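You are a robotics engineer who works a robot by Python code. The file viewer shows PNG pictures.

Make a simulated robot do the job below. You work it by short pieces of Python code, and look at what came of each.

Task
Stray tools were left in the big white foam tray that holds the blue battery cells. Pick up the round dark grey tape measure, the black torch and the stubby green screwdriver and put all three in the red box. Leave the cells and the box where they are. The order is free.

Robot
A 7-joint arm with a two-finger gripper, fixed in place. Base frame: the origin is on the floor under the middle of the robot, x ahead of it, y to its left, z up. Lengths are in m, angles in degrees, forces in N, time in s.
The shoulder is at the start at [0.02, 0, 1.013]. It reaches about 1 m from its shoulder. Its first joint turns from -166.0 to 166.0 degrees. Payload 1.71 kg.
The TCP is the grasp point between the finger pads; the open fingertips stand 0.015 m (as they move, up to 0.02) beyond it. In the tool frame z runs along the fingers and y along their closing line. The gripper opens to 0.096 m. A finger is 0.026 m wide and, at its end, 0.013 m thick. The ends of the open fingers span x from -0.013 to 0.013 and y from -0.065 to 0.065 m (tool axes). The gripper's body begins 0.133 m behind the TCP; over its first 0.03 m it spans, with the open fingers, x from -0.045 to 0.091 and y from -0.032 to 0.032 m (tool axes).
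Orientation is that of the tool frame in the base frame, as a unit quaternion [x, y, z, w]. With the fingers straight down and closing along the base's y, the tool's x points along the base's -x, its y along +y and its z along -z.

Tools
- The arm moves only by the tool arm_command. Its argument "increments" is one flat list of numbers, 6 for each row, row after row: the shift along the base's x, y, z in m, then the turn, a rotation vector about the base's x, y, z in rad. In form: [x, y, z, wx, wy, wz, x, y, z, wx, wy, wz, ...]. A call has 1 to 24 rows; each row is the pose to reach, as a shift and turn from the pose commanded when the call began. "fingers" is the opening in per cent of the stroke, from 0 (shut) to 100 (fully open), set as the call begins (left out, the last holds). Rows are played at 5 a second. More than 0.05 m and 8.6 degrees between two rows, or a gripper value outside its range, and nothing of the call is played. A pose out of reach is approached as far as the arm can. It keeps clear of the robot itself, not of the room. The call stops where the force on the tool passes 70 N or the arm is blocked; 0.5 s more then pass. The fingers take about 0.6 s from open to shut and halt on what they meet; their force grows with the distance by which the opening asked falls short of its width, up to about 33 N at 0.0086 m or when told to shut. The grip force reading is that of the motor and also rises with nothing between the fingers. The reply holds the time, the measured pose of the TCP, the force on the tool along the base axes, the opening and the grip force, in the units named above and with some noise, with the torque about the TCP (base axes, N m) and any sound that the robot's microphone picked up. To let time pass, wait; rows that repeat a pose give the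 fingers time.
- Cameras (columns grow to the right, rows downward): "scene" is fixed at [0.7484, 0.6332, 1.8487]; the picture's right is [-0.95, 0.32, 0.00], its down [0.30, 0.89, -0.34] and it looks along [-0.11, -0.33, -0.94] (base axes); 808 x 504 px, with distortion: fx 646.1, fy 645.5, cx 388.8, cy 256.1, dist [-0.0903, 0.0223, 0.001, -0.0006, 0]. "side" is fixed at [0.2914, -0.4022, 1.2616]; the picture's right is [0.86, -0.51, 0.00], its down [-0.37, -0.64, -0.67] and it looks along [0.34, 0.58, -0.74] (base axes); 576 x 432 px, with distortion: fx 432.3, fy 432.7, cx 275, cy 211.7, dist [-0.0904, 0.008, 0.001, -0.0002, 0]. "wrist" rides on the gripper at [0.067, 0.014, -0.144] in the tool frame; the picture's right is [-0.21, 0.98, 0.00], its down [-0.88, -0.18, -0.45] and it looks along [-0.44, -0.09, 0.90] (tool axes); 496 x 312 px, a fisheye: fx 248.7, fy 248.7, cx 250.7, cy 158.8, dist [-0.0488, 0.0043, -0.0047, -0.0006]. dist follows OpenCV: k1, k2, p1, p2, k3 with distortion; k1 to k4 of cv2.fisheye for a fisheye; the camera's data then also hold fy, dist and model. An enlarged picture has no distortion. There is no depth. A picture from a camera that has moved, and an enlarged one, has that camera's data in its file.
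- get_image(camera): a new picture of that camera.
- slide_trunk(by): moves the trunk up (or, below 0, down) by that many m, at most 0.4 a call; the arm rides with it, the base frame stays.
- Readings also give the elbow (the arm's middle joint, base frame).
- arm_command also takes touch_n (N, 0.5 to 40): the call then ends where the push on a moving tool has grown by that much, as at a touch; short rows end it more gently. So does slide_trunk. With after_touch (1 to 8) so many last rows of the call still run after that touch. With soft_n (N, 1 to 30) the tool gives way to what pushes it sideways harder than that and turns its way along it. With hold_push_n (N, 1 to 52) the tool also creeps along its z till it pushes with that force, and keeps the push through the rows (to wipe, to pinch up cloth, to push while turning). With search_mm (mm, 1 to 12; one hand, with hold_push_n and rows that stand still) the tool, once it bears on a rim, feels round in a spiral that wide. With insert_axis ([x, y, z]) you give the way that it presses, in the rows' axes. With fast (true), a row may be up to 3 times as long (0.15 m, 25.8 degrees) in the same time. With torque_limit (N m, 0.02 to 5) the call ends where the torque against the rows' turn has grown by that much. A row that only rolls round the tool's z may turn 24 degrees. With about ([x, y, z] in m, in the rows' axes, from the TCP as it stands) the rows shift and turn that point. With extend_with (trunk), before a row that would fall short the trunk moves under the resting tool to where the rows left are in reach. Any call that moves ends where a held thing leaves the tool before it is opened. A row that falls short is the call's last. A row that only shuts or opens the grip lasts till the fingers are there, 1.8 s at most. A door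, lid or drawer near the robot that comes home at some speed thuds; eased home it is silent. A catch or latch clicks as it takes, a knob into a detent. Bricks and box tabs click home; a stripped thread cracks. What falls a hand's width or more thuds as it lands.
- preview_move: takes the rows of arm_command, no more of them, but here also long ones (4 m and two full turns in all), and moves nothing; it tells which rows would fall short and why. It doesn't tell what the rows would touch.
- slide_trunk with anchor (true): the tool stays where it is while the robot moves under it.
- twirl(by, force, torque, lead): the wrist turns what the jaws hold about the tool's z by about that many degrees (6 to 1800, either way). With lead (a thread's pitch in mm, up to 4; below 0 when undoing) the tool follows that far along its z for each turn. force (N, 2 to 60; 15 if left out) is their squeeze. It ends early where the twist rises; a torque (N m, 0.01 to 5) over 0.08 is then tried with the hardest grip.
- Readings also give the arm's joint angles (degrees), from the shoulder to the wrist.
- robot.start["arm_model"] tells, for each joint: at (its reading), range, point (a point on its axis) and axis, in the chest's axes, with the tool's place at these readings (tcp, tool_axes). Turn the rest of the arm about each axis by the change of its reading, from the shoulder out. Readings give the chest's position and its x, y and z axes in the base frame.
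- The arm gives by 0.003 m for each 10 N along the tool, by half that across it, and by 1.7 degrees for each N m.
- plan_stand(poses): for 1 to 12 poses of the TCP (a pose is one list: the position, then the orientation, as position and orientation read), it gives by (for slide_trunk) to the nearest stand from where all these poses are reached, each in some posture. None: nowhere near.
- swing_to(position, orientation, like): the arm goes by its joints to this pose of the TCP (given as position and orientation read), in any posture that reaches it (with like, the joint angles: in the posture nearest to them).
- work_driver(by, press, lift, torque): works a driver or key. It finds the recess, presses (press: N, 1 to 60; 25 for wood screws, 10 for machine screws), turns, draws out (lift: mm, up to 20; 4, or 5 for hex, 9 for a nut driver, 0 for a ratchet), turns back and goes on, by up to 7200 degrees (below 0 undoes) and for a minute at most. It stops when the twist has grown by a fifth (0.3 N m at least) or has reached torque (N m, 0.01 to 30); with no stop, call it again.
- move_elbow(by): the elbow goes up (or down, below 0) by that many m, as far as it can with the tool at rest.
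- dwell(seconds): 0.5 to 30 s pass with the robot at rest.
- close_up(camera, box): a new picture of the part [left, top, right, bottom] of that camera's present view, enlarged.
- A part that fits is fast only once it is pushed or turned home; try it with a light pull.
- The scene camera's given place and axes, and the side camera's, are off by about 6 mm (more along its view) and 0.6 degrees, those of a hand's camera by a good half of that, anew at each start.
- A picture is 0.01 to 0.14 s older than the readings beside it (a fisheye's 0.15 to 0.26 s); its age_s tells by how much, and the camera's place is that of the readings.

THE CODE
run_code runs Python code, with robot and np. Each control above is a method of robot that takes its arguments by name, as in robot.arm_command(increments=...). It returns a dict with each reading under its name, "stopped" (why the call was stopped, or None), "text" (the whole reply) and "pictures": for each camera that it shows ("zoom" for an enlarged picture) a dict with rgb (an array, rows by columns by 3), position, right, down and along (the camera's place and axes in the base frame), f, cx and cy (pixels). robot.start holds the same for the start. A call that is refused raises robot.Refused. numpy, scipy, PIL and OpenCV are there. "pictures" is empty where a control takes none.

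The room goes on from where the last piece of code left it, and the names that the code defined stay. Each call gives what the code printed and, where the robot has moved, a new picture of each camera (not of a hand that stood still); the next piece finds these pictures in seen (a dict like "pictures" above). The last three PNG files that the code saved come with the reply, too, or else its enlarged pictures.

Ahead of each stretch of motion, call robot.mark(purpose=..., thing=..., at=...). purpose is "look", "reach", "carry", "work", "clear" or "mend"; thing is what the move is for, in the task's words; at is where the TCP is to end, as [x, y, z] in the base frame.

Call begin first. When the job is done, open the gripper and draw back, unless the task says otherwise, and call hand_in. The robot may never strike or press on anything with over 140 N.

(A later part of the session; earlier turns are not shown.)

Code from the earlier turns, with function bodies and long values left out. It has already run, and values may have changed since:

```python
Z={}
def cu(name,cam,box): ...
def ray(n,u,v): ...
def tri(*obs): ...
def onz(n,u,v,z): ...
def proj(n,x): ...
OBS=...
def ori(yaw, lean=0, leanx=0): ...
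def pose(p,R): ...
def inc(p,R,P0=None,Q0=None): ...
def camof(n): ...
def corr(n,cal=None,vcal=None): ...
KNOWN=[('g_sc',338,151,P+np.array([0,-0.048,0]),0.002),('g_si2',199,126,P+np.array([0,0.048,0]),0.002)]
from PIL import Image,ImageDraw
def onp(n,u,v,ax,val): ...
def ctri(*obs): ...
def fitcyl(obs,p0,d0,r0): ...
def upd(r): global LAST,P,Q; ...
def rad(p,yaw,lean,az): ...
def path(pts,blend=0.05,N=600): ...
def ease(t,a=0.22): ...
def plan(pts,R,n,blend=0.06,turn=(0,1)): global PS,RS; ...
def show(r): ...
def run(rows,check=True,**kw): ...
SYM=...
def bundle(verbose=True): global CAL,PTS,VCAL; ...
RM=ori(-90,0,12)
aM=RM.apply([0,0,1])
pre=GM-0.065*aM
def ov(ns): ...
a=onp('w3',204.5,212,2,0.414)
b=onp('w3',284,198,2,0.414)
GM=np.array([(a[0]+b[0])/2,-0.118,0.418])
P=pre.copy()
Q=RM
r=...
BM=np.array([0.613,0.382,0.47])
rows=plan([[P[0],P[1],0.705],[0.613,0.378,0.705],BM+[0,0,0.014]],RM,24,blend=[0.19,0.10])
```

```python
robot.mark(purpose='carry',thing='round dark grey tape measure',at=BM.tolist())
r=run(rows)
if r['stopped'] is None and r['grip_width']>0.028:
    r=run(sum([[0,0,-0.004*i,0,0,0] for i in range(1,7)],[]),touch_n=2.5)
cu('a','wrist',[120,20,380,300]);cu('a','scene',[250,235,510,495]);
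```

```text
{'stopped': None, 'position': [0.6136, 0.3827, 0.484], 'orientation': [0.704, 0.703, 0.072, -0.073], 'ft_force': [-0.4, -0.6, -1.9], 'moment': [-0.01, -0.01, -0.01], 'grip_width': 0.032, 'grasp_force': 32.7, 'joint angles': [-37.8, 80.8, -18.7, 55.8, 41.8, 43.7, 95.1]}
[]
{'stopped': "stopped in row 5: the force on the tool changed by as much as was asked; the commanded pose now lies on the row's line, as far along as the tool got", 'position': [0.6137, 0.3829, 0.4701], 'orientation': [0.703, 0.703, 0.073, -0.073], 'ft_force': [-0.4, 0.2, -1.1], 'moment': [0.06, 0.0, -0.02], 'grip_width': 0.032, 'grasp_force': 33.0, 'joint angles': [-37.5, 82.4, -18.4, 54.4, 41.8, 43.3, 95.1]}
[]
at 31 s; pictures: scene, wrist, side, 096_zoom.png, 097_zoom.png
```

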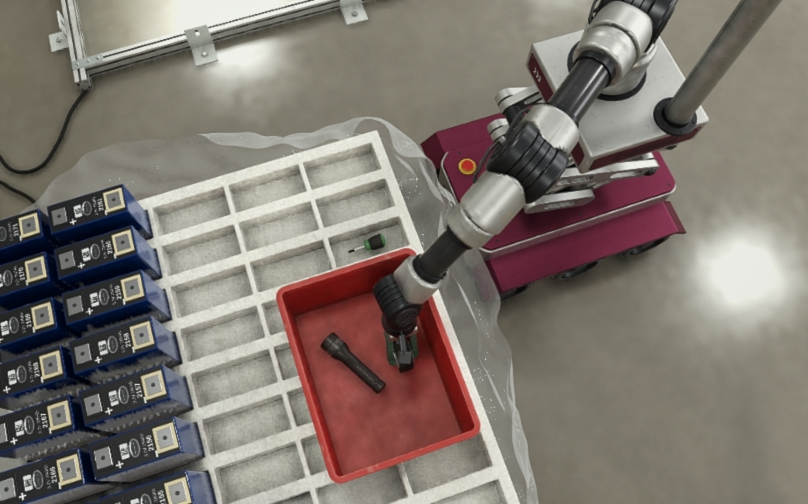

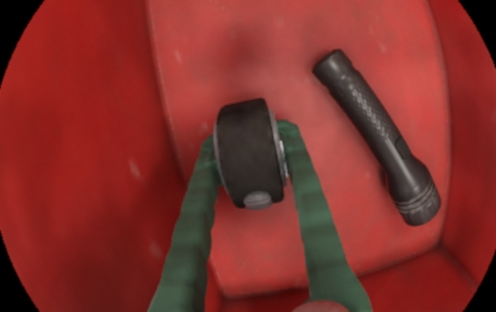

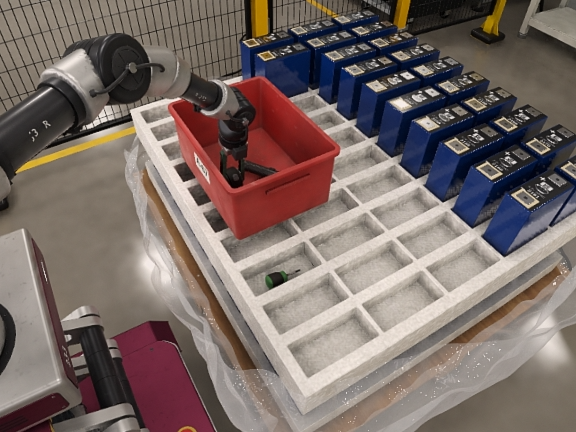

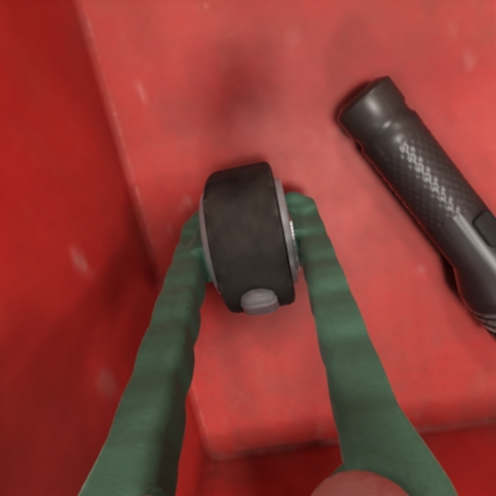

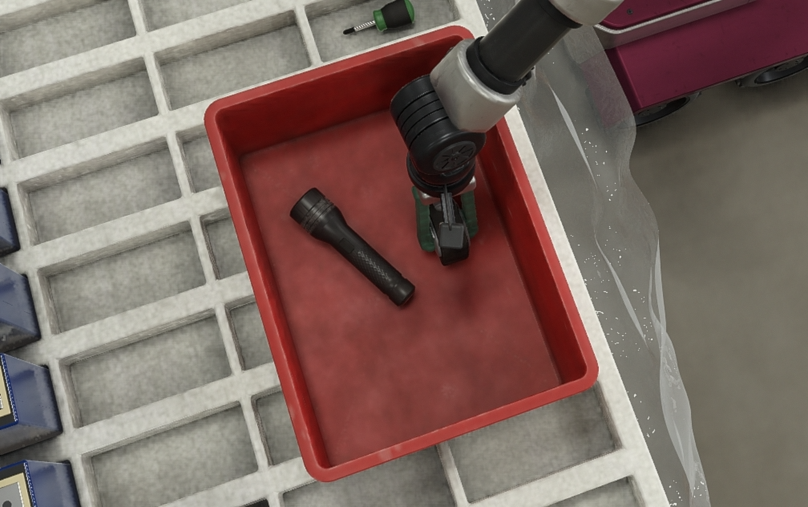

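```python
up=np.array([0.605,0.30,0.675])
robot.mark(purpose='clear',thing='round dark grey tape measure',at=up.tolist())
r=run([0]*6,check=False,fingers=55)
if r['grip_width']>0.048:
    r=run(plan([[0.613,0.365,0.65],up],ori(-68,0,9),9,blend=0.06,turn=(0.35,1)))
cu('a','scene',[250,235,510,495]);cu('s_sc2','scene',[320,205,420,280]);cu('s_si2','side',[230,240,326,312])
SOBS=[('s_sc',466,196),('s_sc',497,288),('s_si',238,205),('s_w',173,205),('s_w',257,195)]
SP,SD,SR=fitcyl(SOBS,[0.572,0.092,0.395],[1,0,0],0.018)
print('sd butt',ctri(('s_sc',508,236),('s_w',212,168)),'neck',ctri(('s_sc',370,283),('s_si',338,212),('s_w',232,296)))
```

```text
{'stopped': None, 'position': [0.6128, 0.3809, 0.4726], 'orientation': [0.703, 0.704, 0.072, -0.073], 'ft_force': [-0.9, -0.5, 0.2], 'moment': [0.0, 0.01, 0.01], 'grip_width': 0.053, 'grasp_force': 0.1, 'joint angles': [-37.4, 82.4, -18.5, 54.3, 41.8, 43.5, 95.2]}
[]
len 0.236 max step 0.034 max turn 5.5
{'stopped': None, 'position': [0.605, 0.3013, 0.6739], 'orientation': [0.559, 0.825, 0.068, -0.045], 'ft_force': [0.3, 0.4, 0.1], 'moment': [-0.01, 0.04, 0.0], 'grip_width': 0.053, 'grasp_force': 0.0, 'joint angles': [-34.9, 54.9, -18.1, 77.8, 31.4, 47.9, 71.9]}
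[]
[0.572  0.0897 0.3951] [ 1.     0.002 -0.017] 0.0175 [ 0. -0. -0. -0.  0. -0. -0.]
sd butt (array([0.5548, 0.0906, 0.3947]), [0.0005, 0.0005]) neck (array([0.6084, 0.0896, 0.3909]), [0.0011, 0.0012, 0.0002])
at 34 s; pictures: scene, wrist, side, 102_zoom.png, 103_zoom.png, 104_zoom.png
```

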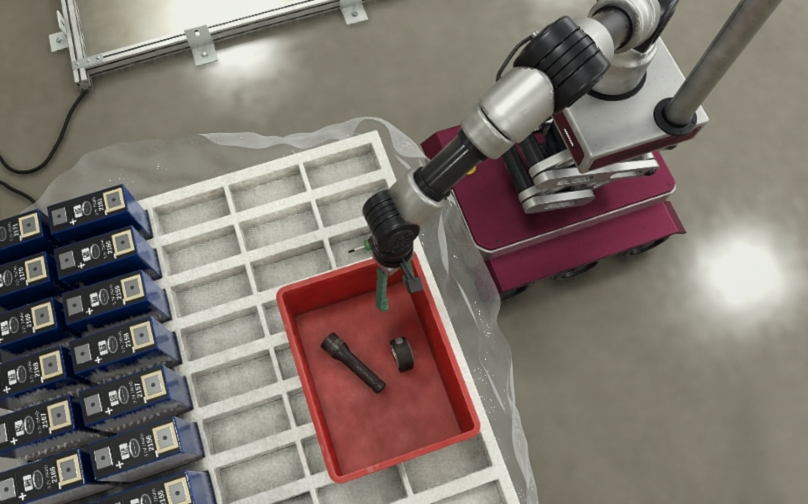

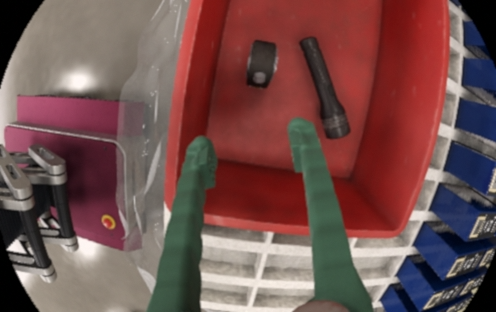

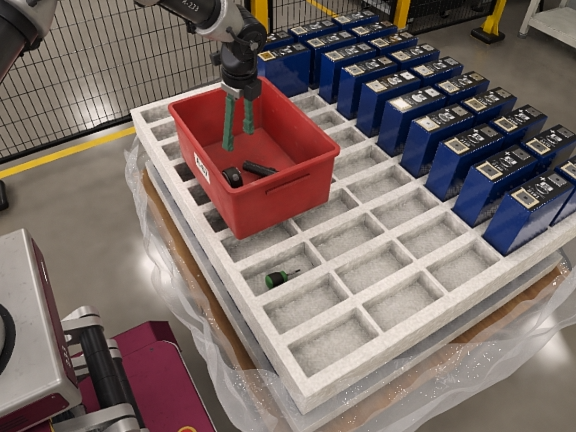

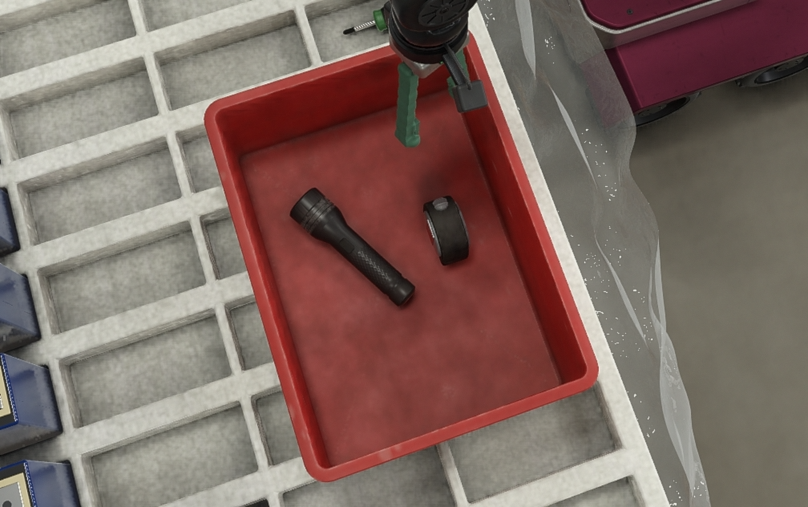

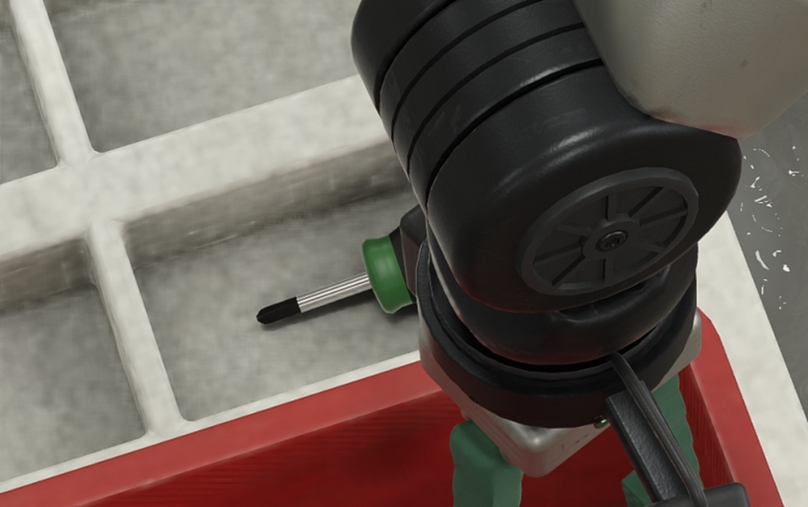

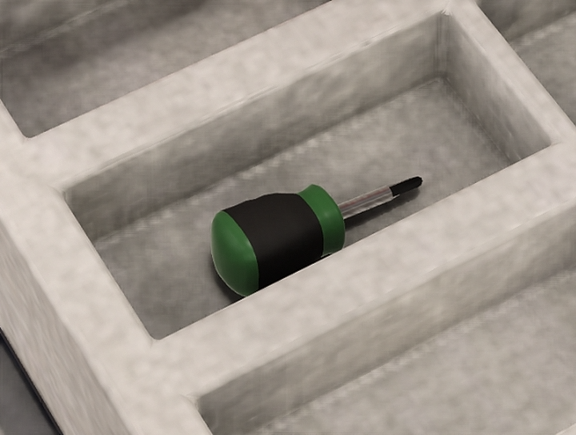

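```python
RS_=ori(0);GS=np.array([0.576,0.0925,0.401]);pre=np.array([0.576,0.0925,0.462])
robot.mark(purpose='reach',thing='stubby green screwdriver',at=GS.tolist())
rows=plan([[0.578,0.088,0.68],pre],RS_,14,blend=0.08,turn=(0,0.85))
r=run(rows,fingers=42)
cu('w4','wrist',[170,60,330,220]);cu('w4b','wrist',[120,0,380,260]);cu('s_sc3','scene',[320,190,420,265]);cu('s_si3','side',[225,230,321,302])
ov(['w4','w4b']);Image.fromarray(Z['s_si3']['rgb']).save('s3.png')
```

```text
len 0.401 max step 0.037 max turn 8.4
{'stopped': None, 'position': [0.5769, 0.0926, 0.4611], 'orientation': [-0.001, 1.0, 0.001, 0.0], 'ft_force': [-0.5, -0.5, 0.2], 'moment': [-0.01, -0.03, 0.01], 'grip_width': 0.0401, 'grasp_force': 0.0, 'joint angles': [-12.4, 69.8, -4.0, 88.4, 10.2, 21.2, 1.5]}
[]
w4 sd tip 281.0 387.6
w4 sd black 276.4 355.8
w4 spocket -x-y 41.4 14.0
w4b tpocket +x+y 56.6 466.5
w4b sd tip 264.8 353.5
w4b sd black 262.5 337.9
w4b spocket -x-y 147.0 169.8
w4b spocket -x+y 305.5 135.6
w4b spocket +x-y 230.1 437.5
w4b spocket +x+y 339.2 420.2
at 37 s; pictures: scene, wrist, side, ov_w4.png, ov_w4b.png, s3.png
```

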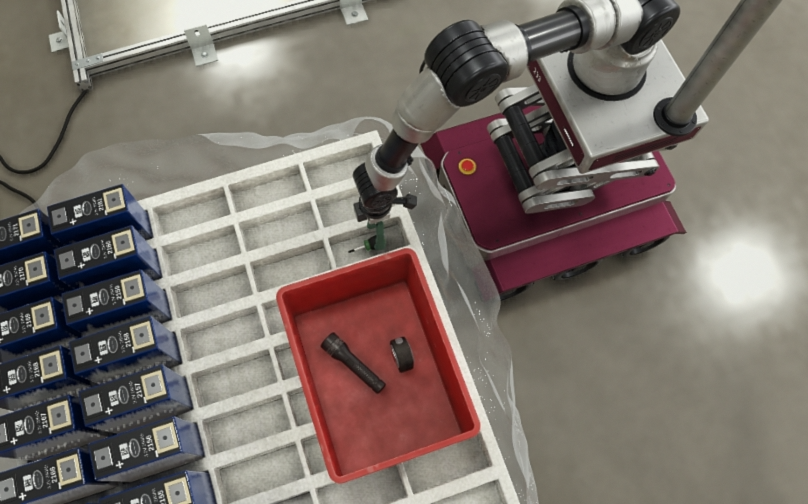

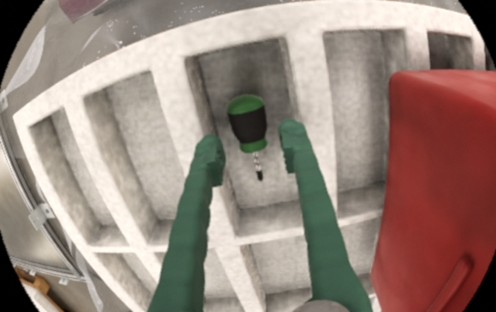

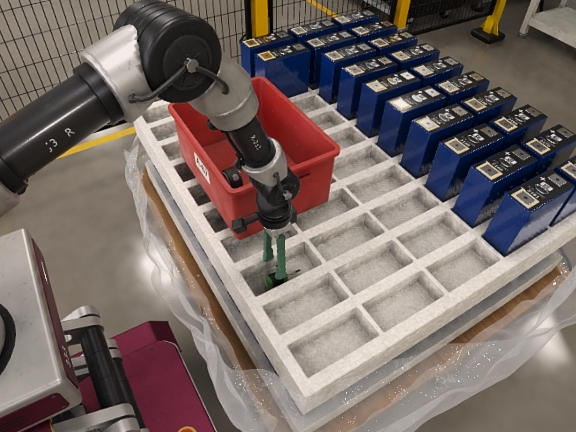

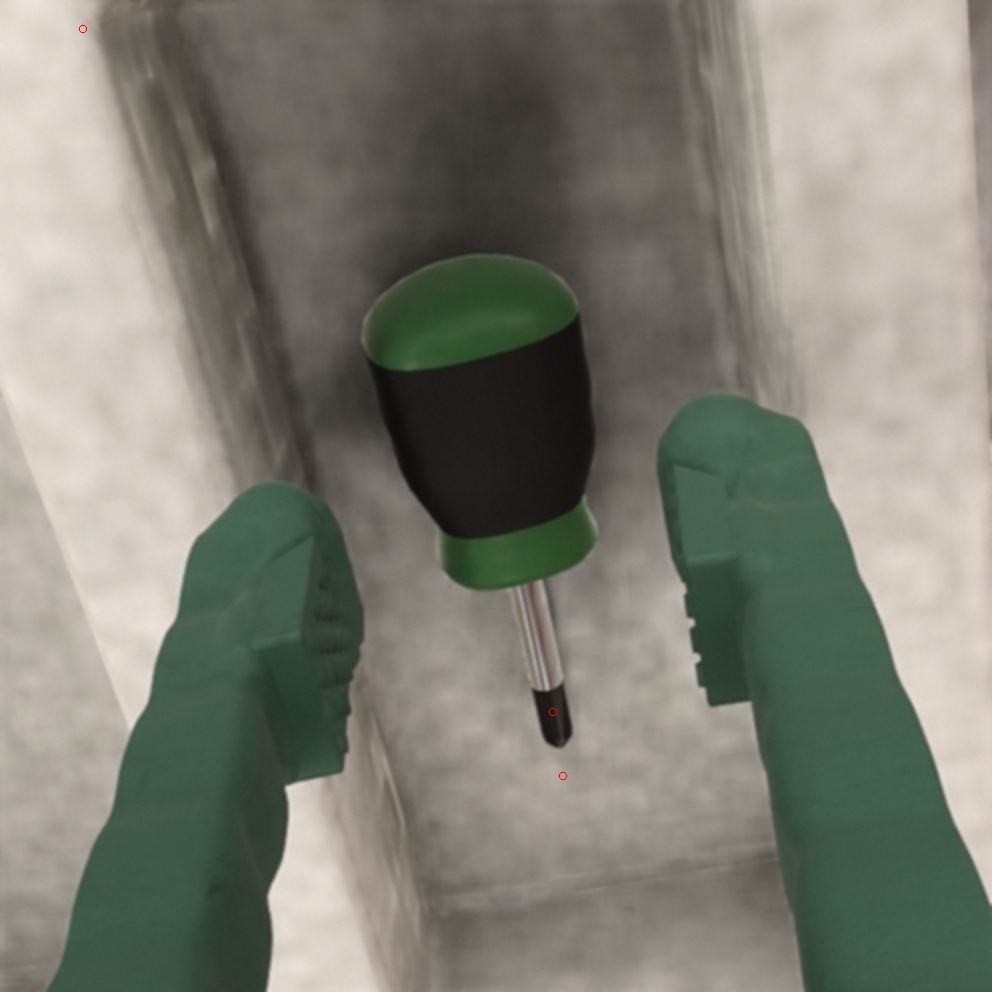

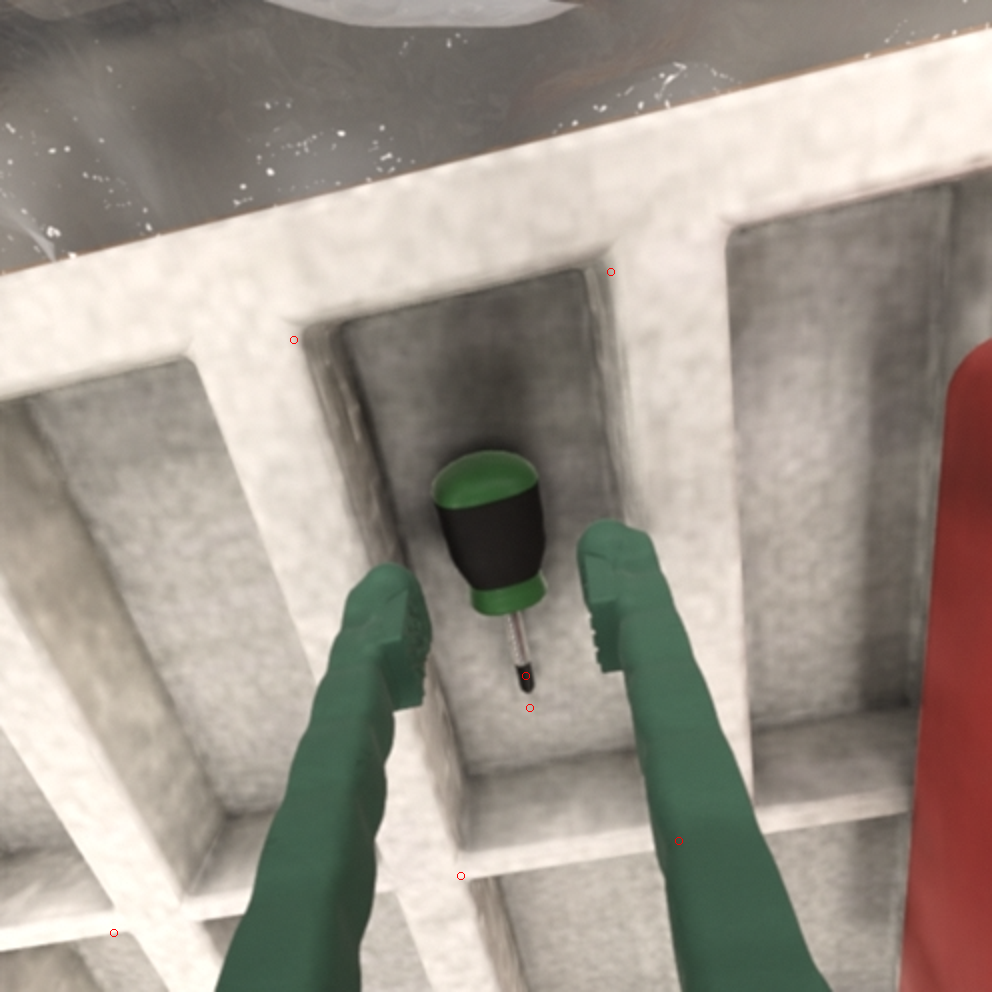

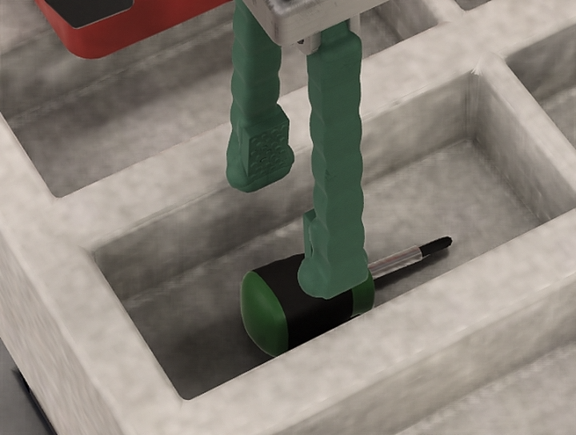

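```python
P4,Q4=P.copy(),Q
OBS['sd tip'].append(('w4',280,374));OBS['sd black'].append(('w4',274,344))
OBS['spocket -x-y'].append(('w4b',147,162));OBS['spocket -x+y'].append(('w4b',305,124));OBS['spocket +x-y'].append(('w4b',229,428));OBS['tpocket +x+y'].append(('w4b',55,457))
OBS['tape button'].append(('w3',254,260.5));OBS['tpocket -x+y'].append(('w3',58,173));OBS['tpocket -x-y'].append(('w3',100,316));OBS['tpocket +x+y'].append(('w3',419,91));OBS['tpocket +x-y'].append(('w3',433,254))
SYM+=[('w4',P4,Q4,(150.5,317),(344,279),[0.008,0.019,-0.014],[.002,.001,.004]),
      ('w4',P4,Q4,(171.5,386),(354,353),[-0.008,0.019,-0.014],[.002,.001,.004]),
      ('s_si3',P4,Q4,(333,281),(260,173),[0.0,0.027,0.015],[.0007,.003,.003])]
KNOWN.append(('s_si3',268,146,P4+np.array([0,0.019,0.0]),0.0012))
bundle()
SOBS2=SOBS+[('w4',184,180),('w4',290,160),('w4',196,220),('w4',296,200)]
SP,SD,SR=fitcyl(SOBS2,[0.572,0.092,0.395],[1,0,0],0.018)
print('sd butt',ctri(('s_sc',508,236),('s_w',212,168)))
```

```text
rms 0.74 z0 0.4234 0.0015
[[ 0.0036  0.0006 -0.0082  0.0021  0.0105  0.0026]
 [-0.0001  0.0018 -0.0051 -0.0019 -0.0032 -0.0024]
 [-0.0006 -0.0002  0.0002 -0.0022 -0.0002 -0.0006]]
[[ 0.0063  0.0284 -0.0147]
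 [-0.0106  0.0279 -0.0156]
 [ 0.0066  0.0379  0.0114]
 [-0.0082  0.0397  0.0172]
 [ 0.0082  0.0198 -0.0178]
 [-0.008   0.0194 -0.0194]
 [-0.      0.0287  0.023 ]]
tape button [ 0.5967 -0.1431  0.4368] [0.0007 0.0007 0.0019] [1.9, 1.7, 0.1, 0.6]
tpocket -x+y [ 0.5069 -0.0817  0.4232] [0.0006 0.0007 0.0016] [0.7, 0.9, 2.1, 1.5, 1.0]
tpocket -x-y [ 0.5062 -0.1599  0.424 ] [0.0007 0.0007 0.0016] [0.6, 1.0, 1.4, 2.6, 0.5]
tpocket +x+y [ 0.6879 -0.0811  0.4237] [0.0006 0.0007 0.0016] [1.3, 5.5, 4.2, 2.9, 0.7, 3.2, 0.9]
tpocket +x-y [ 0.6863 -0.1601  0.4232] [0.0007 0.0008 0.0016] [0.8, 1.0, 1.8, 0.7]
sd tip [0.6487 0.0879 0.381 ] [0.0007 0.0006 0.0018] [1.5, 0.3, 1.0, 0.6, 1.9]
sd black [0.6334 0.0888 0.3839] [0.0007 0.0006 0.0018] [0.3, 0.3, 0.6, 0.5, 0.3]
spocket -x-y [0.5069 0.0547 0.4231] [0.0006 0.0006 0.0016] [1.2, 2.3, 1.7, 1.1]
spocket -x+y [0.5076 0.1319 0.4229] [0.0007 0.0007 0.0016] [3.7, 1.0, 2.4, 3.1]
spocket +x-y [0.6866 0.0536 0.4231] [0.0007 0.0007 0.0016] [1.1, 2.2, 0.7, 1.0, 3.1]
spocket +x+y [0.6866 0.1317 0.4231] [0.0007 0.0007 0.0016] [1.2, 1.3, 1.5, 0.6]
torch button [ 0.814  -0.0482  0.4603] [0.0008 0.0008 0.0018] [1.3, 1.8, 2.0, 2.1]
fp a [ 0.879  -0.0819  0.4236] [0.001  0.001  0.0016] [3.6, 1.6, 2.5]
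fp b [ 0.8791 -0.0533  0.4234] [0.001  0.0011 0.0017] [0.6, 0.8]
fp c [0.8787 0.0254 0.424 ] [0.001  0.0009 0.0017] [4.0, 2.7, 0.8, 3.5]
fp d [ 0.8781 -0.1601  0.4233] [0.001  0.0012 0.0017] [0.3, 0.5]
[0.572  0.0897 0.3908] [ 0.982  0.009 -0.189] 0.0171 [ 0.5  0.4  0.3  0.8  0.1 -0.6 -0.1 -0.6 -0.7 -0.  -0.4]
sd butt (array([0.5537, 0.0903, 0.3914]), [0.0004, 0.0004])
at 37 s; pictures: none, as the robot has not moved
```

```python
print(Z['w4']['position'],P4+Q4.apply([0.067,0.014,-0.144]))
g=robot.get_image(camera='wrist');print(g['text'])
cu('w5','wrist',[170,60,330,220]);print(Z['w5']['position'],Z['w5']['age_s'])
n='w4'
print('floor edges',onp(n,148,205,2,0.374),onp(n,365,160,2,0.374),onp(n,215,452,2,0.374))
print('top edges',onp(n,100,190,2,0.4215),onp(n,393,150,2,0.4215))
print('handle',onp(n,184,180,2,0.391),onp(n,290,160,2,0.391))
zt=P4[2]-0.017
print('finger outer',onp(n,95,272,2,zt),onp(n,405,214,2,zt),'inner',onp(n,181,312,2,zt+0.004),onp(n,329,230,2,zt+0.004))
cu('s_si4','side',[250,235,310,285]);cu('s_sc4','scene',[345,210,405,258]);
```

```text
[0.5096 0.106  0.6044] [0.50987242 0.10617794 0.60512758]
taken
[0.5096 0.106  0.6044] 0.223
floor edges [0.5757 0.0558 0.374 ] [0.5755 0.1314 0.374 ] [0.6841 0.0544 0.374 ]
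top edges [0.5555 0.0544 0.4215] [0.5609 0.1336 0.4215]
handle [0.5653 0.0728 0.391 ] [0.5659 0.1066 0.391 ]
finger outer [0.57   0.0531 0.4441] [0.5707 0.1312 0.4441] inner [0.5835 0.0724 0.4481] [0.5695 0.1124 0.4481]
at 37 s; pictures: 114_zoom.png, 115_zoom.png, 116_zoom.png
```

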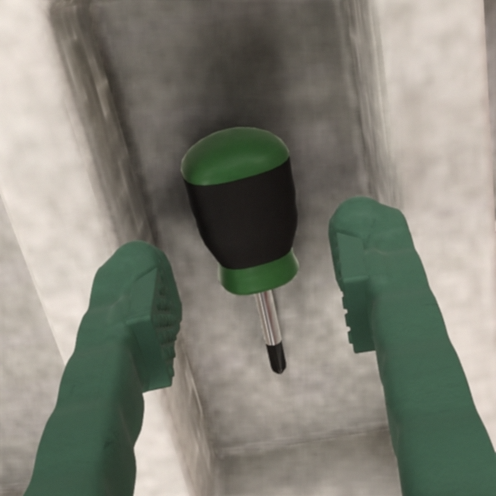

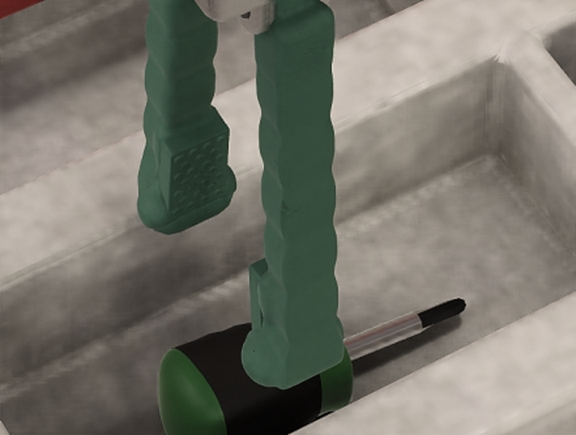

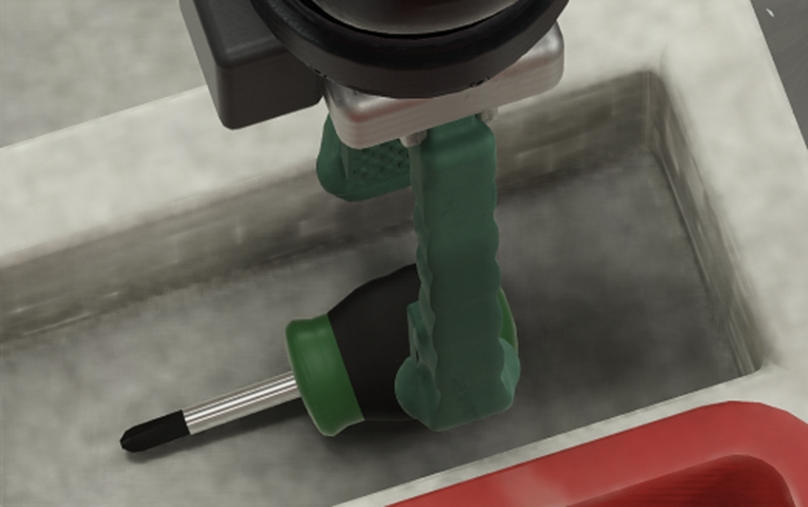

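```python
print('corner -y',ctri(('w4',95,272),('s_si4',283,386)),'corner +y',ctri(('w4',405,214),('s_sc4',511,405)),P4)
im=Z['w4b']['rgb'].astype(int);m=(im[...,1]-im[...,0]>15)
from scipy import ndimage as ndi
lab,_=ndi.label(ndi.binary_opening(m,iterations=2))
for nm,seed,side in (('-y',(400,160),0),('+y',(400,345),1)):
    mk=lab==lab[seed]
    for v in range(270,440,10):
        us=np.where(mk[v])[0]
        if len(us): 
            u=us.max()+.5 if side else us.min()-.5
            print(nm,v,(onp('w4b',u,v,0,P4[0]-0.008)-P4).round(4))
for nm,a,b,z in [('collar',(219,274),(299,262),0.388),('neck',(220,264),(292,249),0.389),('shoulder',(200,233),(297,215),0.39),('wide',(184,180),(290,160),0.391)]:
    print(nm,onp('w4',*a,2,z),onp('w4',*b,2,z))
for nm,a,b,z in [('collar',(364,241),(391,313),0.388),('neck',(388,236),(412,304),0.389),('mid',(407,218),(434,304),0.39),('shoulder',(428,207),(456,301),0.39),('wide',(466,196),(497,288),0.391)]:
    print(nm,onp('s_sc',*a,2,z),onp('s_sc',*b,2,z))
```

```text
corner -y (array([0.5684, 0.0539, 0.4465]), [0.0006, 0.0006]) corner +y (array([0.569 , 0.1309, 0.4477]), [0.0003, 0.0003]) [0.5769 0.0926 0.4611]
-y 290 [-0.008  -0.0362 -0.0218]
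-y 300 [-0.008  -0.0375 -0.0095]
-y 310 [-0.008  -0.0359  0.0026]
-y 320 [-0.008  -0.0356  0.0127]
-y 330 [-0.008  -0.0348  0.0219]
-y 340 [-0.008  -0.0341  0.0301]
-y 350 [-0.008  -0.0339  0.0374]
-y 360 [-0.008  -0.0329  0.0442]
-y 370 [-0.008  -0.0331  0.05  ]
-y 380 [-0.008  -0.0329  0.0555]
-y 390 [-0.008  -0.0321  0.0606]
-y 400 [-0.008  -0.0317  0.0653]
-y 410 [-0.008  -0.0319  0.0695]
-y 420 [-0.008  -0.0315  0.0735]
-y 430 [-0.008  -0.0315  0.0771]
+y 270 [-0.008   0.0369 -0.0102]
+y 280 [-0.008   0.0357  0.0026]
+y 290 [-0.008   0.035   0.0138]
+y 300 [-0.008   0.0344  0.0236]
+y 310 [-0.008   0.0339  0.0323]
+y 320 [-0.008   0.0334  0.04  ]
+y 330 [-0.008   0.0327  0.0468]
+y 340 [-0.008   0.0327  0.0531]
+y 350 [-0.008   0.0321  0.0587]
+y 360 [-0.008   0.0318  0.0638]
+y 370 [-0.008   0.0315  0.0685]
+y 380 [-0.008   0.0313  0.0727]
+y 390 [-0.008   0.031   0.0767]
+y 400 [-0.008   0.0306  0.0802]
+y 410 [-0.008   0.0302  0.0836]
+y 420 [-0.008   0.0303  0.0867]
+y 430 [-0.008   0.0301  0.0896]
collar [0.6003 0.0759 0.388 ] [0.6015 0.1034 0.388 ]
neck [0.5963 0.0772 0.389 ] [0.596  0.1019 0.389 ]
shoulder [0.5839 0.0734 0.39  ] [0.5843 0.1056 0.39  ]
wide [0.5653 0.0728 0.391 ] [0.5659 0.1066 0.391 ]
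collar [0.6037 0.074  0.388 ] [0.6031 0.1036 0.388 ]
neck [0.5949 0.0753 0.389 ] [0.595  0.1031 0.389 ]
mid [0.5863 0.0712 0.39  ] [0.5876 0.106  0.39  ]
shoulder [0.5777 0.0695 0.39  ] [0.5797 0.1074 0.39  ]
wide [0.5634 0.0702 0.391 ] [0.5642 0.1078 0.391 ]
at 37 s; pictures: none, as the robot has not moved
```

```python
GS=np.array([0.6045,0.092,0.395])
robot.mark(purpose='reach',thing='stubby green screwdriver',at=GS.tolist())
rows=plan([[0.6045,0.092,0.447],GS],RS_,12,blend=0.012)
r=run(rows,fingers=35.5,touch_n=3)
cu('w6','wrist',[170,60,330,220]);cu('s_si4','side',[250,240,315,295]);cu('s_sc4','scene',[340,212,400,260]);
```

```text
len 0.081 max step 0.009 max turn 0.0
{'stopped': "stopped in row 12: the force on the tool changed by as much as was asked; the commanded pose now lies on the row's line, as far along as the tool got", 'position': [0.6035, 0.0918, 0.4], 'orientation': [-0.001, 1.0, 0.0, 0.0], 'ft_force': [0.6, -0.6, 0.3], 'moment': [0.0, 0.0, -0.03], 'grip_width': 0.0339, 'grasp_force': 0.3, 'joint angles': [-11.7, 79.9, -4.3, 75.1, 9.9, 24.5, 2.0]}
[]
at 41 s; pictures: scene, wrist, side, 119_zoom.png, 120_zoom.png, 121_zoom.png
```

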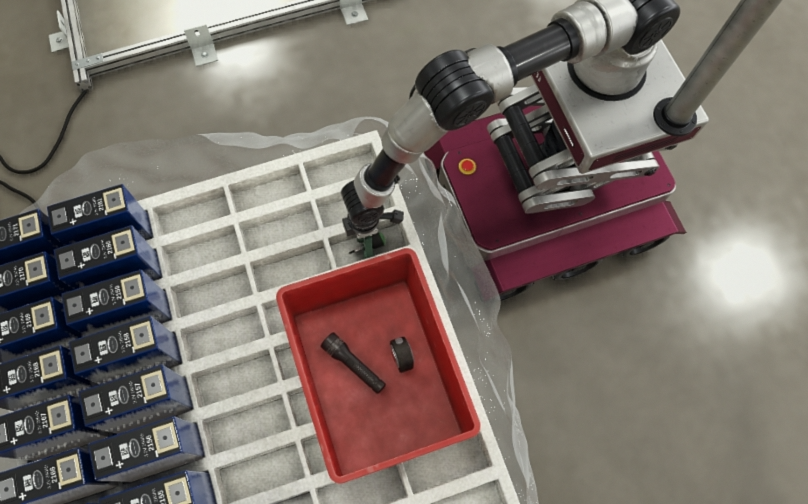

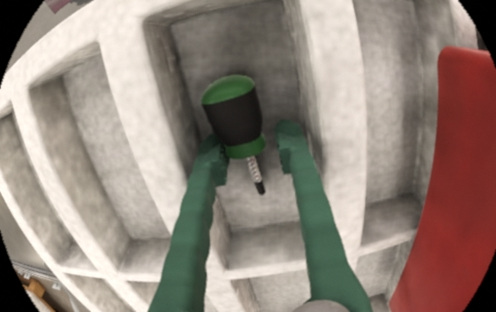

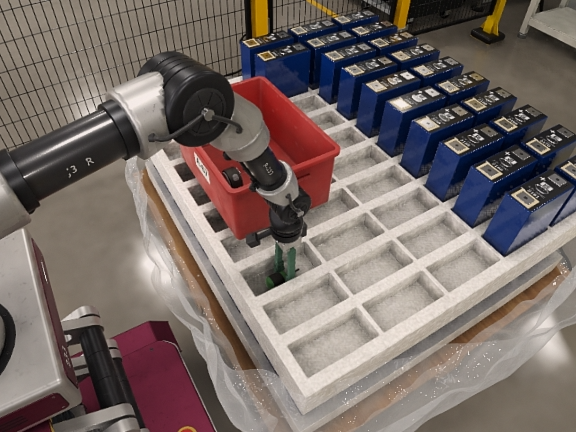

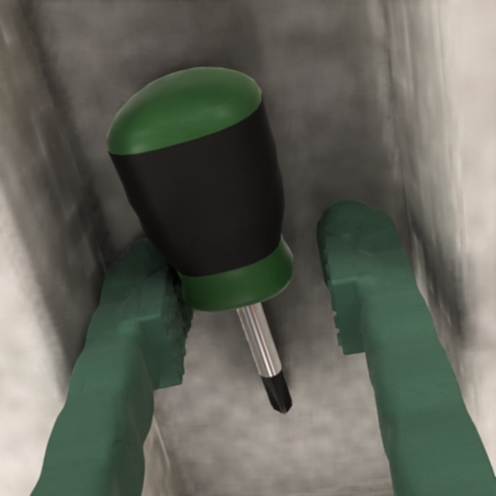

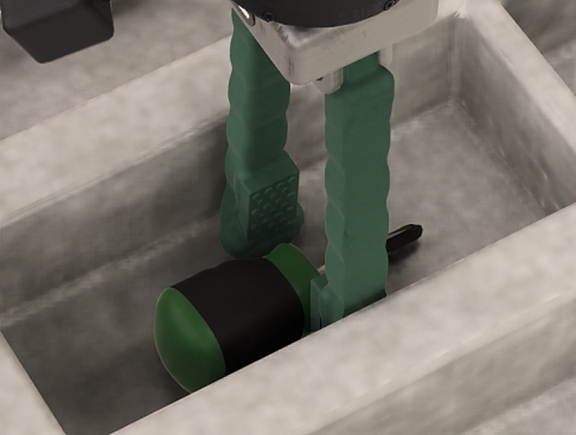

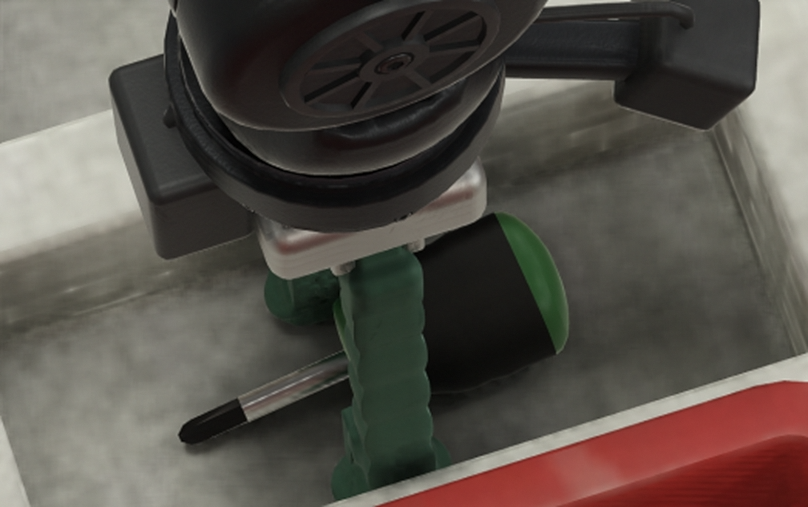

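```python
r=run([0]*6,check=False,fingers=0)
cu('w7','wrist',[170,60,330,220]);cu('s_si5','side',[250,240,315,295]);cu('s_sc5','scene',[340,212,400,260]);
```

```text
{'stopped': None, 'position': [0.6036, 0.0917, 0.4001], 'orientation': [-0.001, 1.0, 0.0, -0.001], 'ft_force': [0.4, 0.1, -0.1], 'moment': [0.0, -0.02, 0.02], 'grip_width': 0.0271, 'grasp_force': 32.9, 'joint angles': [-11.7, 79.9, -4.3, 75.1, 9.9, 24.6, 2.0]}
[]
at 41 s; pictures: scene, wrist, side, 124_zoom.png, 125_zoom.png, 126_zoom.png
```

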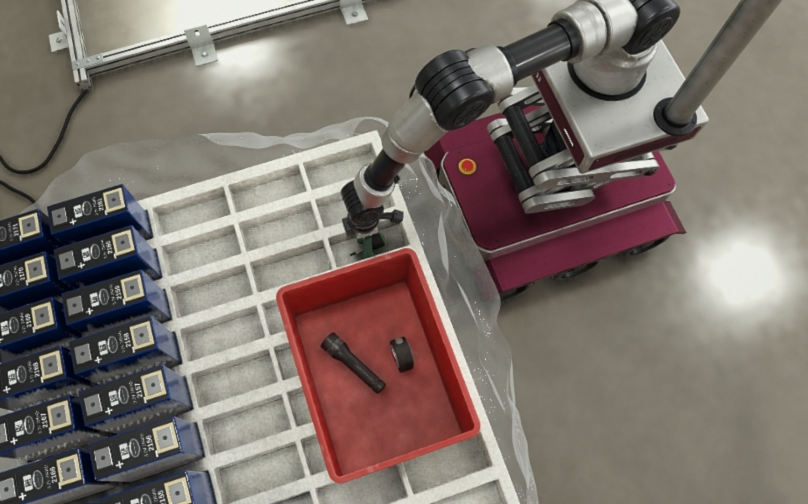

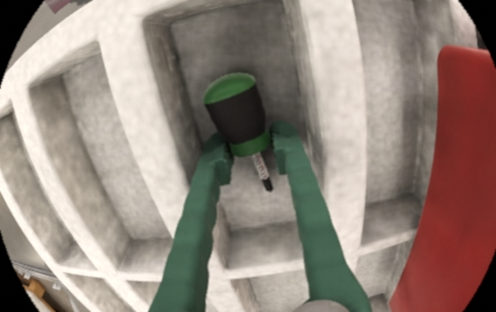

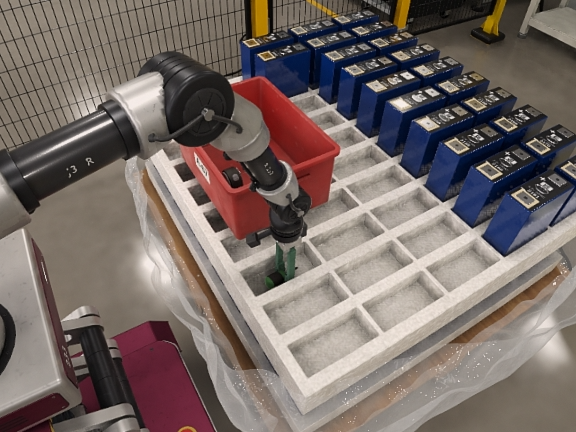

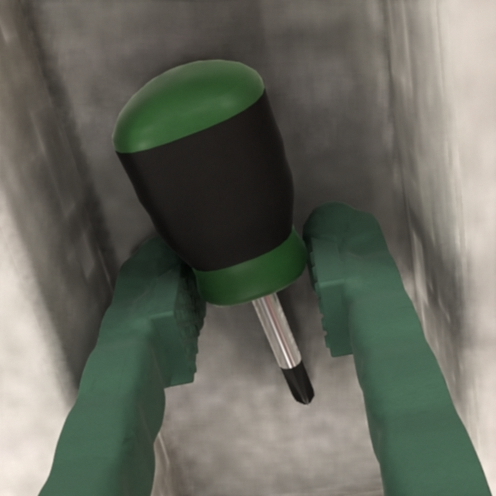

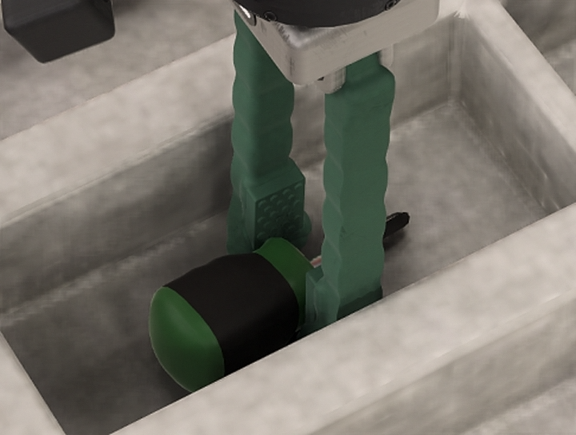

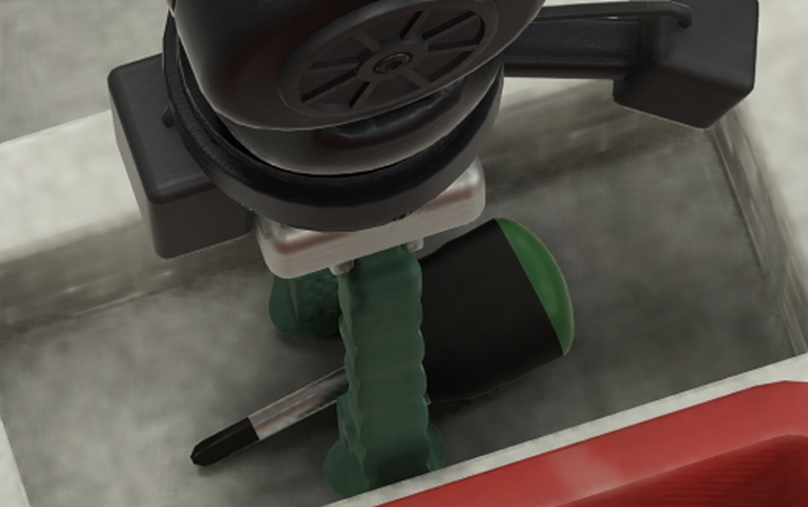

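```python
BS=np.array([0.662,0.288,0.453])
robot.mark(purpose='carry',thing='stubby green screwdriver',at=BS.tolist())
r=run(plan([P+[0,0.001,0.065]],Q,5))
cu('w8','wrist',[170,60,330,220]);cu('s_si6','side',[240,225,320,290]);
RBS=ori(-15)
print(robot.preview_move(increments=inc(BS-[0,0,0.006],RBS))['text'])
```

```text
len 0.065 max step 0.017 max turn 0.0
{'stopped': None, 'position': [0.6049, 0.0931, 0.4644], 'orientation': [-0.001, 1.0, 0.0, -0.001], 'ft_force': [-0.6, -0.3, -1.6], 'moment': [0.01, -0.01, -0.07], 'grip_width': 0.0271, 'grasp_force': 33.0, 'joint angles': [-12.1, 71.5, -4.6, 81.8, 9.6, 26.4, 2.1]}
[]
every row is in reach
at 43 s; pictures: scene, wrist, side, 130_zoom.png, 131_zoom.png
```

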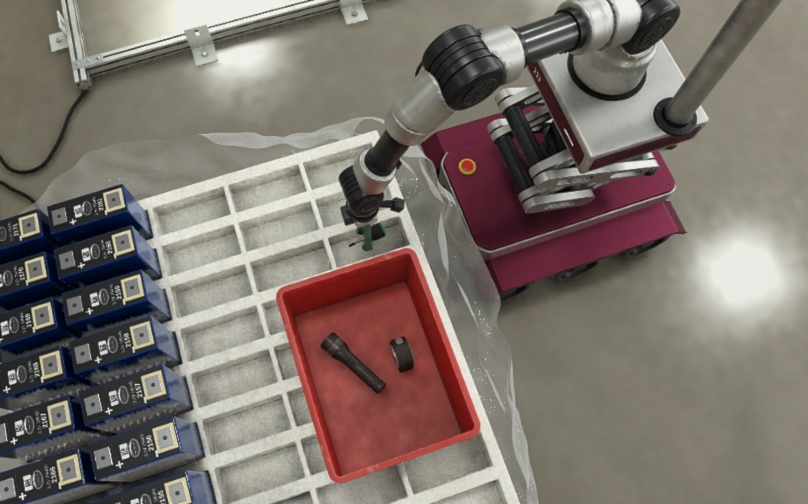

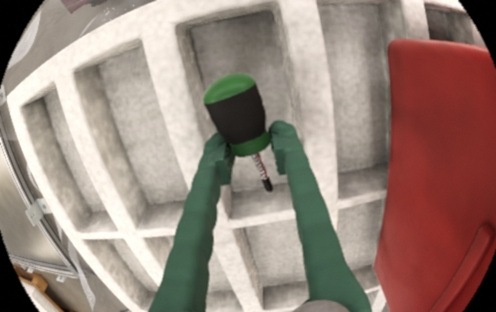

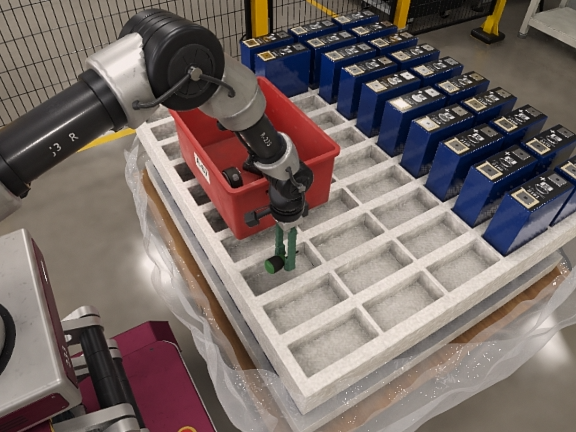

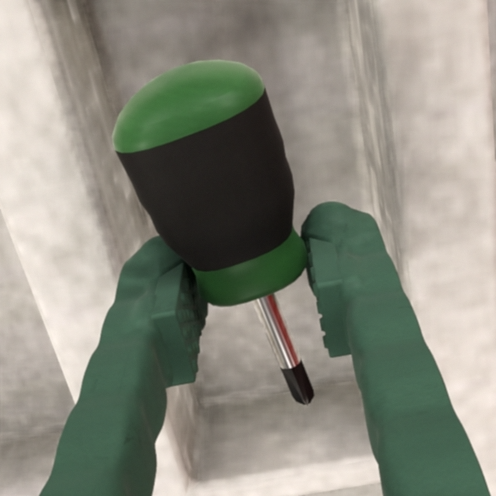

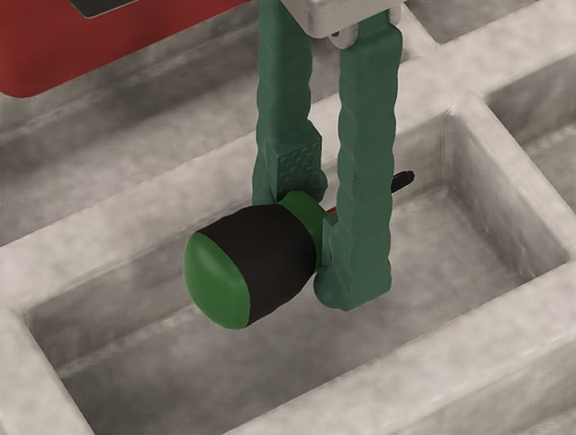

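```python
rows=plan([[0.612,0.095,0.685],[0.662,0.288,0.685],BS+[0,0,0.013]],RBS,21,blend=[0.08,0.08],turn=(0.1,0.75))
r=run(rows)
if r['stopped'] is None and r['grip_width']>0.02:
    r=run(sum([[0,0,-0.004*i,0,0,0] for i in range(1,6)],[]),touch_n=2.5)
cu('a','wrist',[120,20,380,300]);cu('a','scene',[250,215,510,495]);
```

```text
len 0.579 max step 0.035 max turn 1.6
{'stopped': None, 'position': [0.6607, 0.2887, 0.4654], 'orientation': [0.132, 0.991, -0.003, 0.0], 'ft_force': [-0.8, 0.0, -0.4], 'moment': [0.0, -0.01, 0.02], 'grip_width': 0.0271, 'grasp_force': 32.8, 'joint angles': [-28.1, 86.2, -10.0, 42.4, 11.9, 51.5, 35.3]}
[]
{'stopped': "stopped in row 5: the force on the tool changed by as much as was asked; the commanded pose now lies on the row's line, as far along as the tool got", 'position': [0.661, 0.2881, 0.4539], 'orientation': [0.132, 0.991, -0.003, 0.0], 'ft_force': [0.1, 0.4, 0.9], 'moment': [0.04, -0.02, 0.0], 'grip_width': 0.0271, 'grasp_force': 32.9, 'joint angles': [-27.9, 88.0, -9.9, 40.4, 11.9, 51.6, 35.4]}
[]
at 49 s; pictures: scene, wrist, side, 138_zoom.png, 139_zoom.png
```

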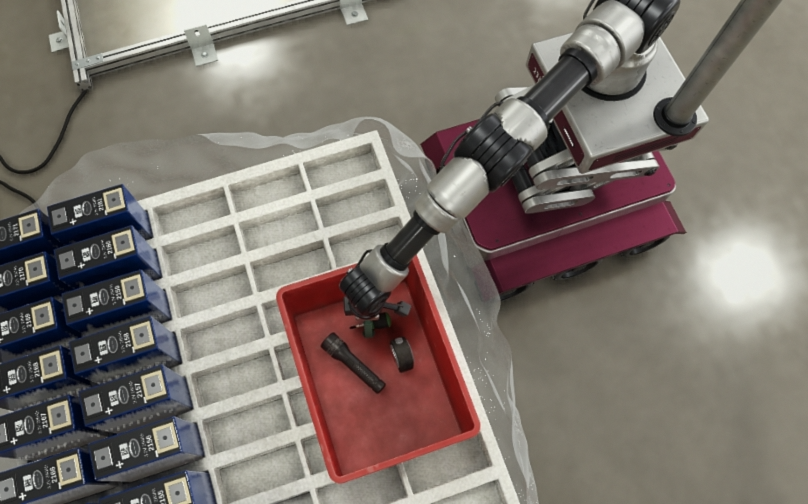

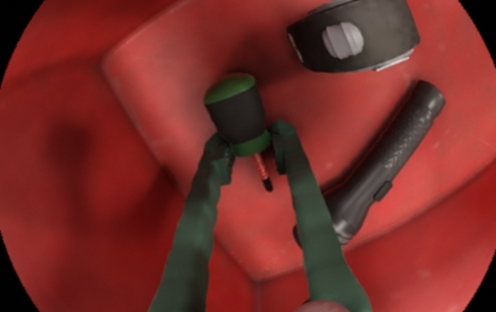

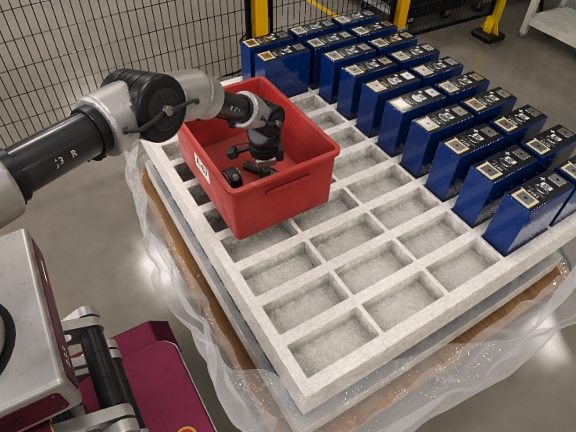

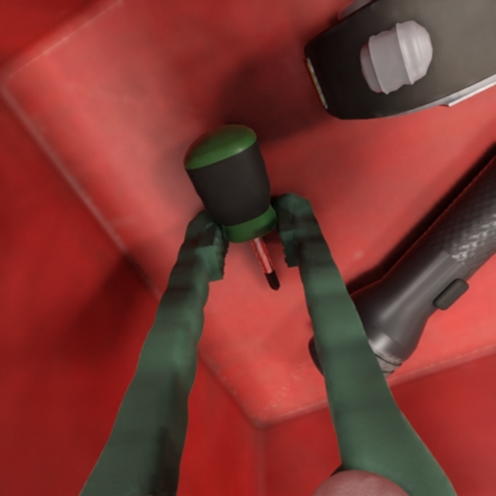

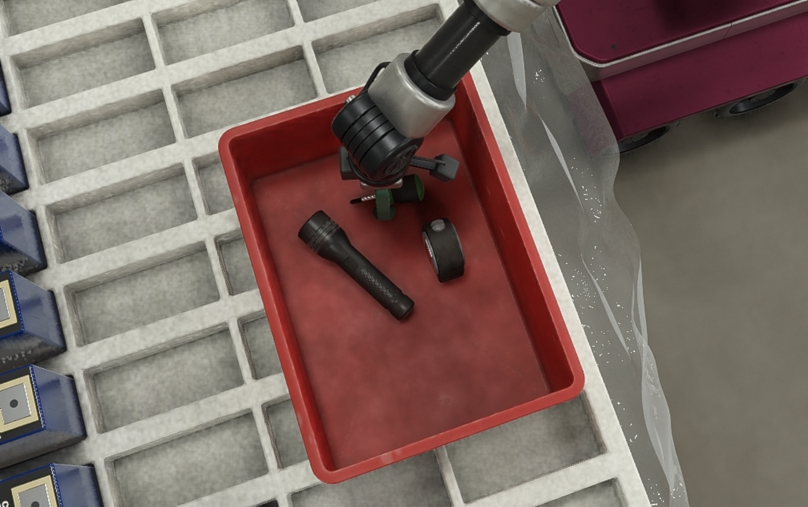

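```python
END=np.array([0.58,0.19,0.79])
robot.mark(purpose='clear',thing='stubby green screwdriver',at=END.tolist())
r=run([0,0,0.001,0,0,0],check=False,fingers=55)
if r['grip_width']>0.048:
    r=run(plan([[0.657,0.288,0.665]],RBS,8))
    if r['stopped'] is None: r=run(plan([END],RBS,7),fingers=100)
cu('b_sc_end','scene',[250,235,510,495]);cu('b_si_end','side',[150,70,360,245]);cu('a','wrist',[230,0,460,200])
```

```text
{'stopped': None, 'position': [0.6616, 0.2867, 0.4549], 'orientation': [0.132, 0.991, -0.003, -0.001], 'ft_force': [-0.2, -0.7, -0.9], 'moment': [0.02, 0.02, 0.01], 'grip_width': 0.0529, 'grasp_force': 0.0, 'joint angles': [-27.9, 88.0, -9.9, 40.4, 11.9, 51.8, 35.4]}
[]
len 0.210 max step 0.034 max turn 0.1
{'stopped': None, 'position': [0.6586, 0.2882, 0.666], 'orientation': [0.133, 0.991, 0.002, 0.002], 'ft_force': [-1.2, -0.7, 0.3], 'moment': [-0.03, 0.06, -0.01], 'grip_width': 0.0529, 'grasp_force': 0.0, 'joint angles': [-29.5, 63.1, -10.3, 58.1, 10.4, 58.5, 34.7]}
[]
len 0.177 max step 0.032 max turn 0.1
{'stopped': None, 'position': [0.5785, 0.1894, 0.7902], 'orientation': [0.129, 0.992, 0.005, 0.0], 'ft_force': [-0.6, -1.2, 0.2], 'moment': [0.03, -0.01, -0.02], 'grip_width': 0.0961, 'grasp_force': 0.1, 'joint angles': [-26.3, 37.7, -11.0, 88.0, 8.4, 53.8, 27.6]}
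[]
at 53 s; pictures: scene, wrist, side, 146_zoom.png, 147_zoom.png, 148_zoom.png
```

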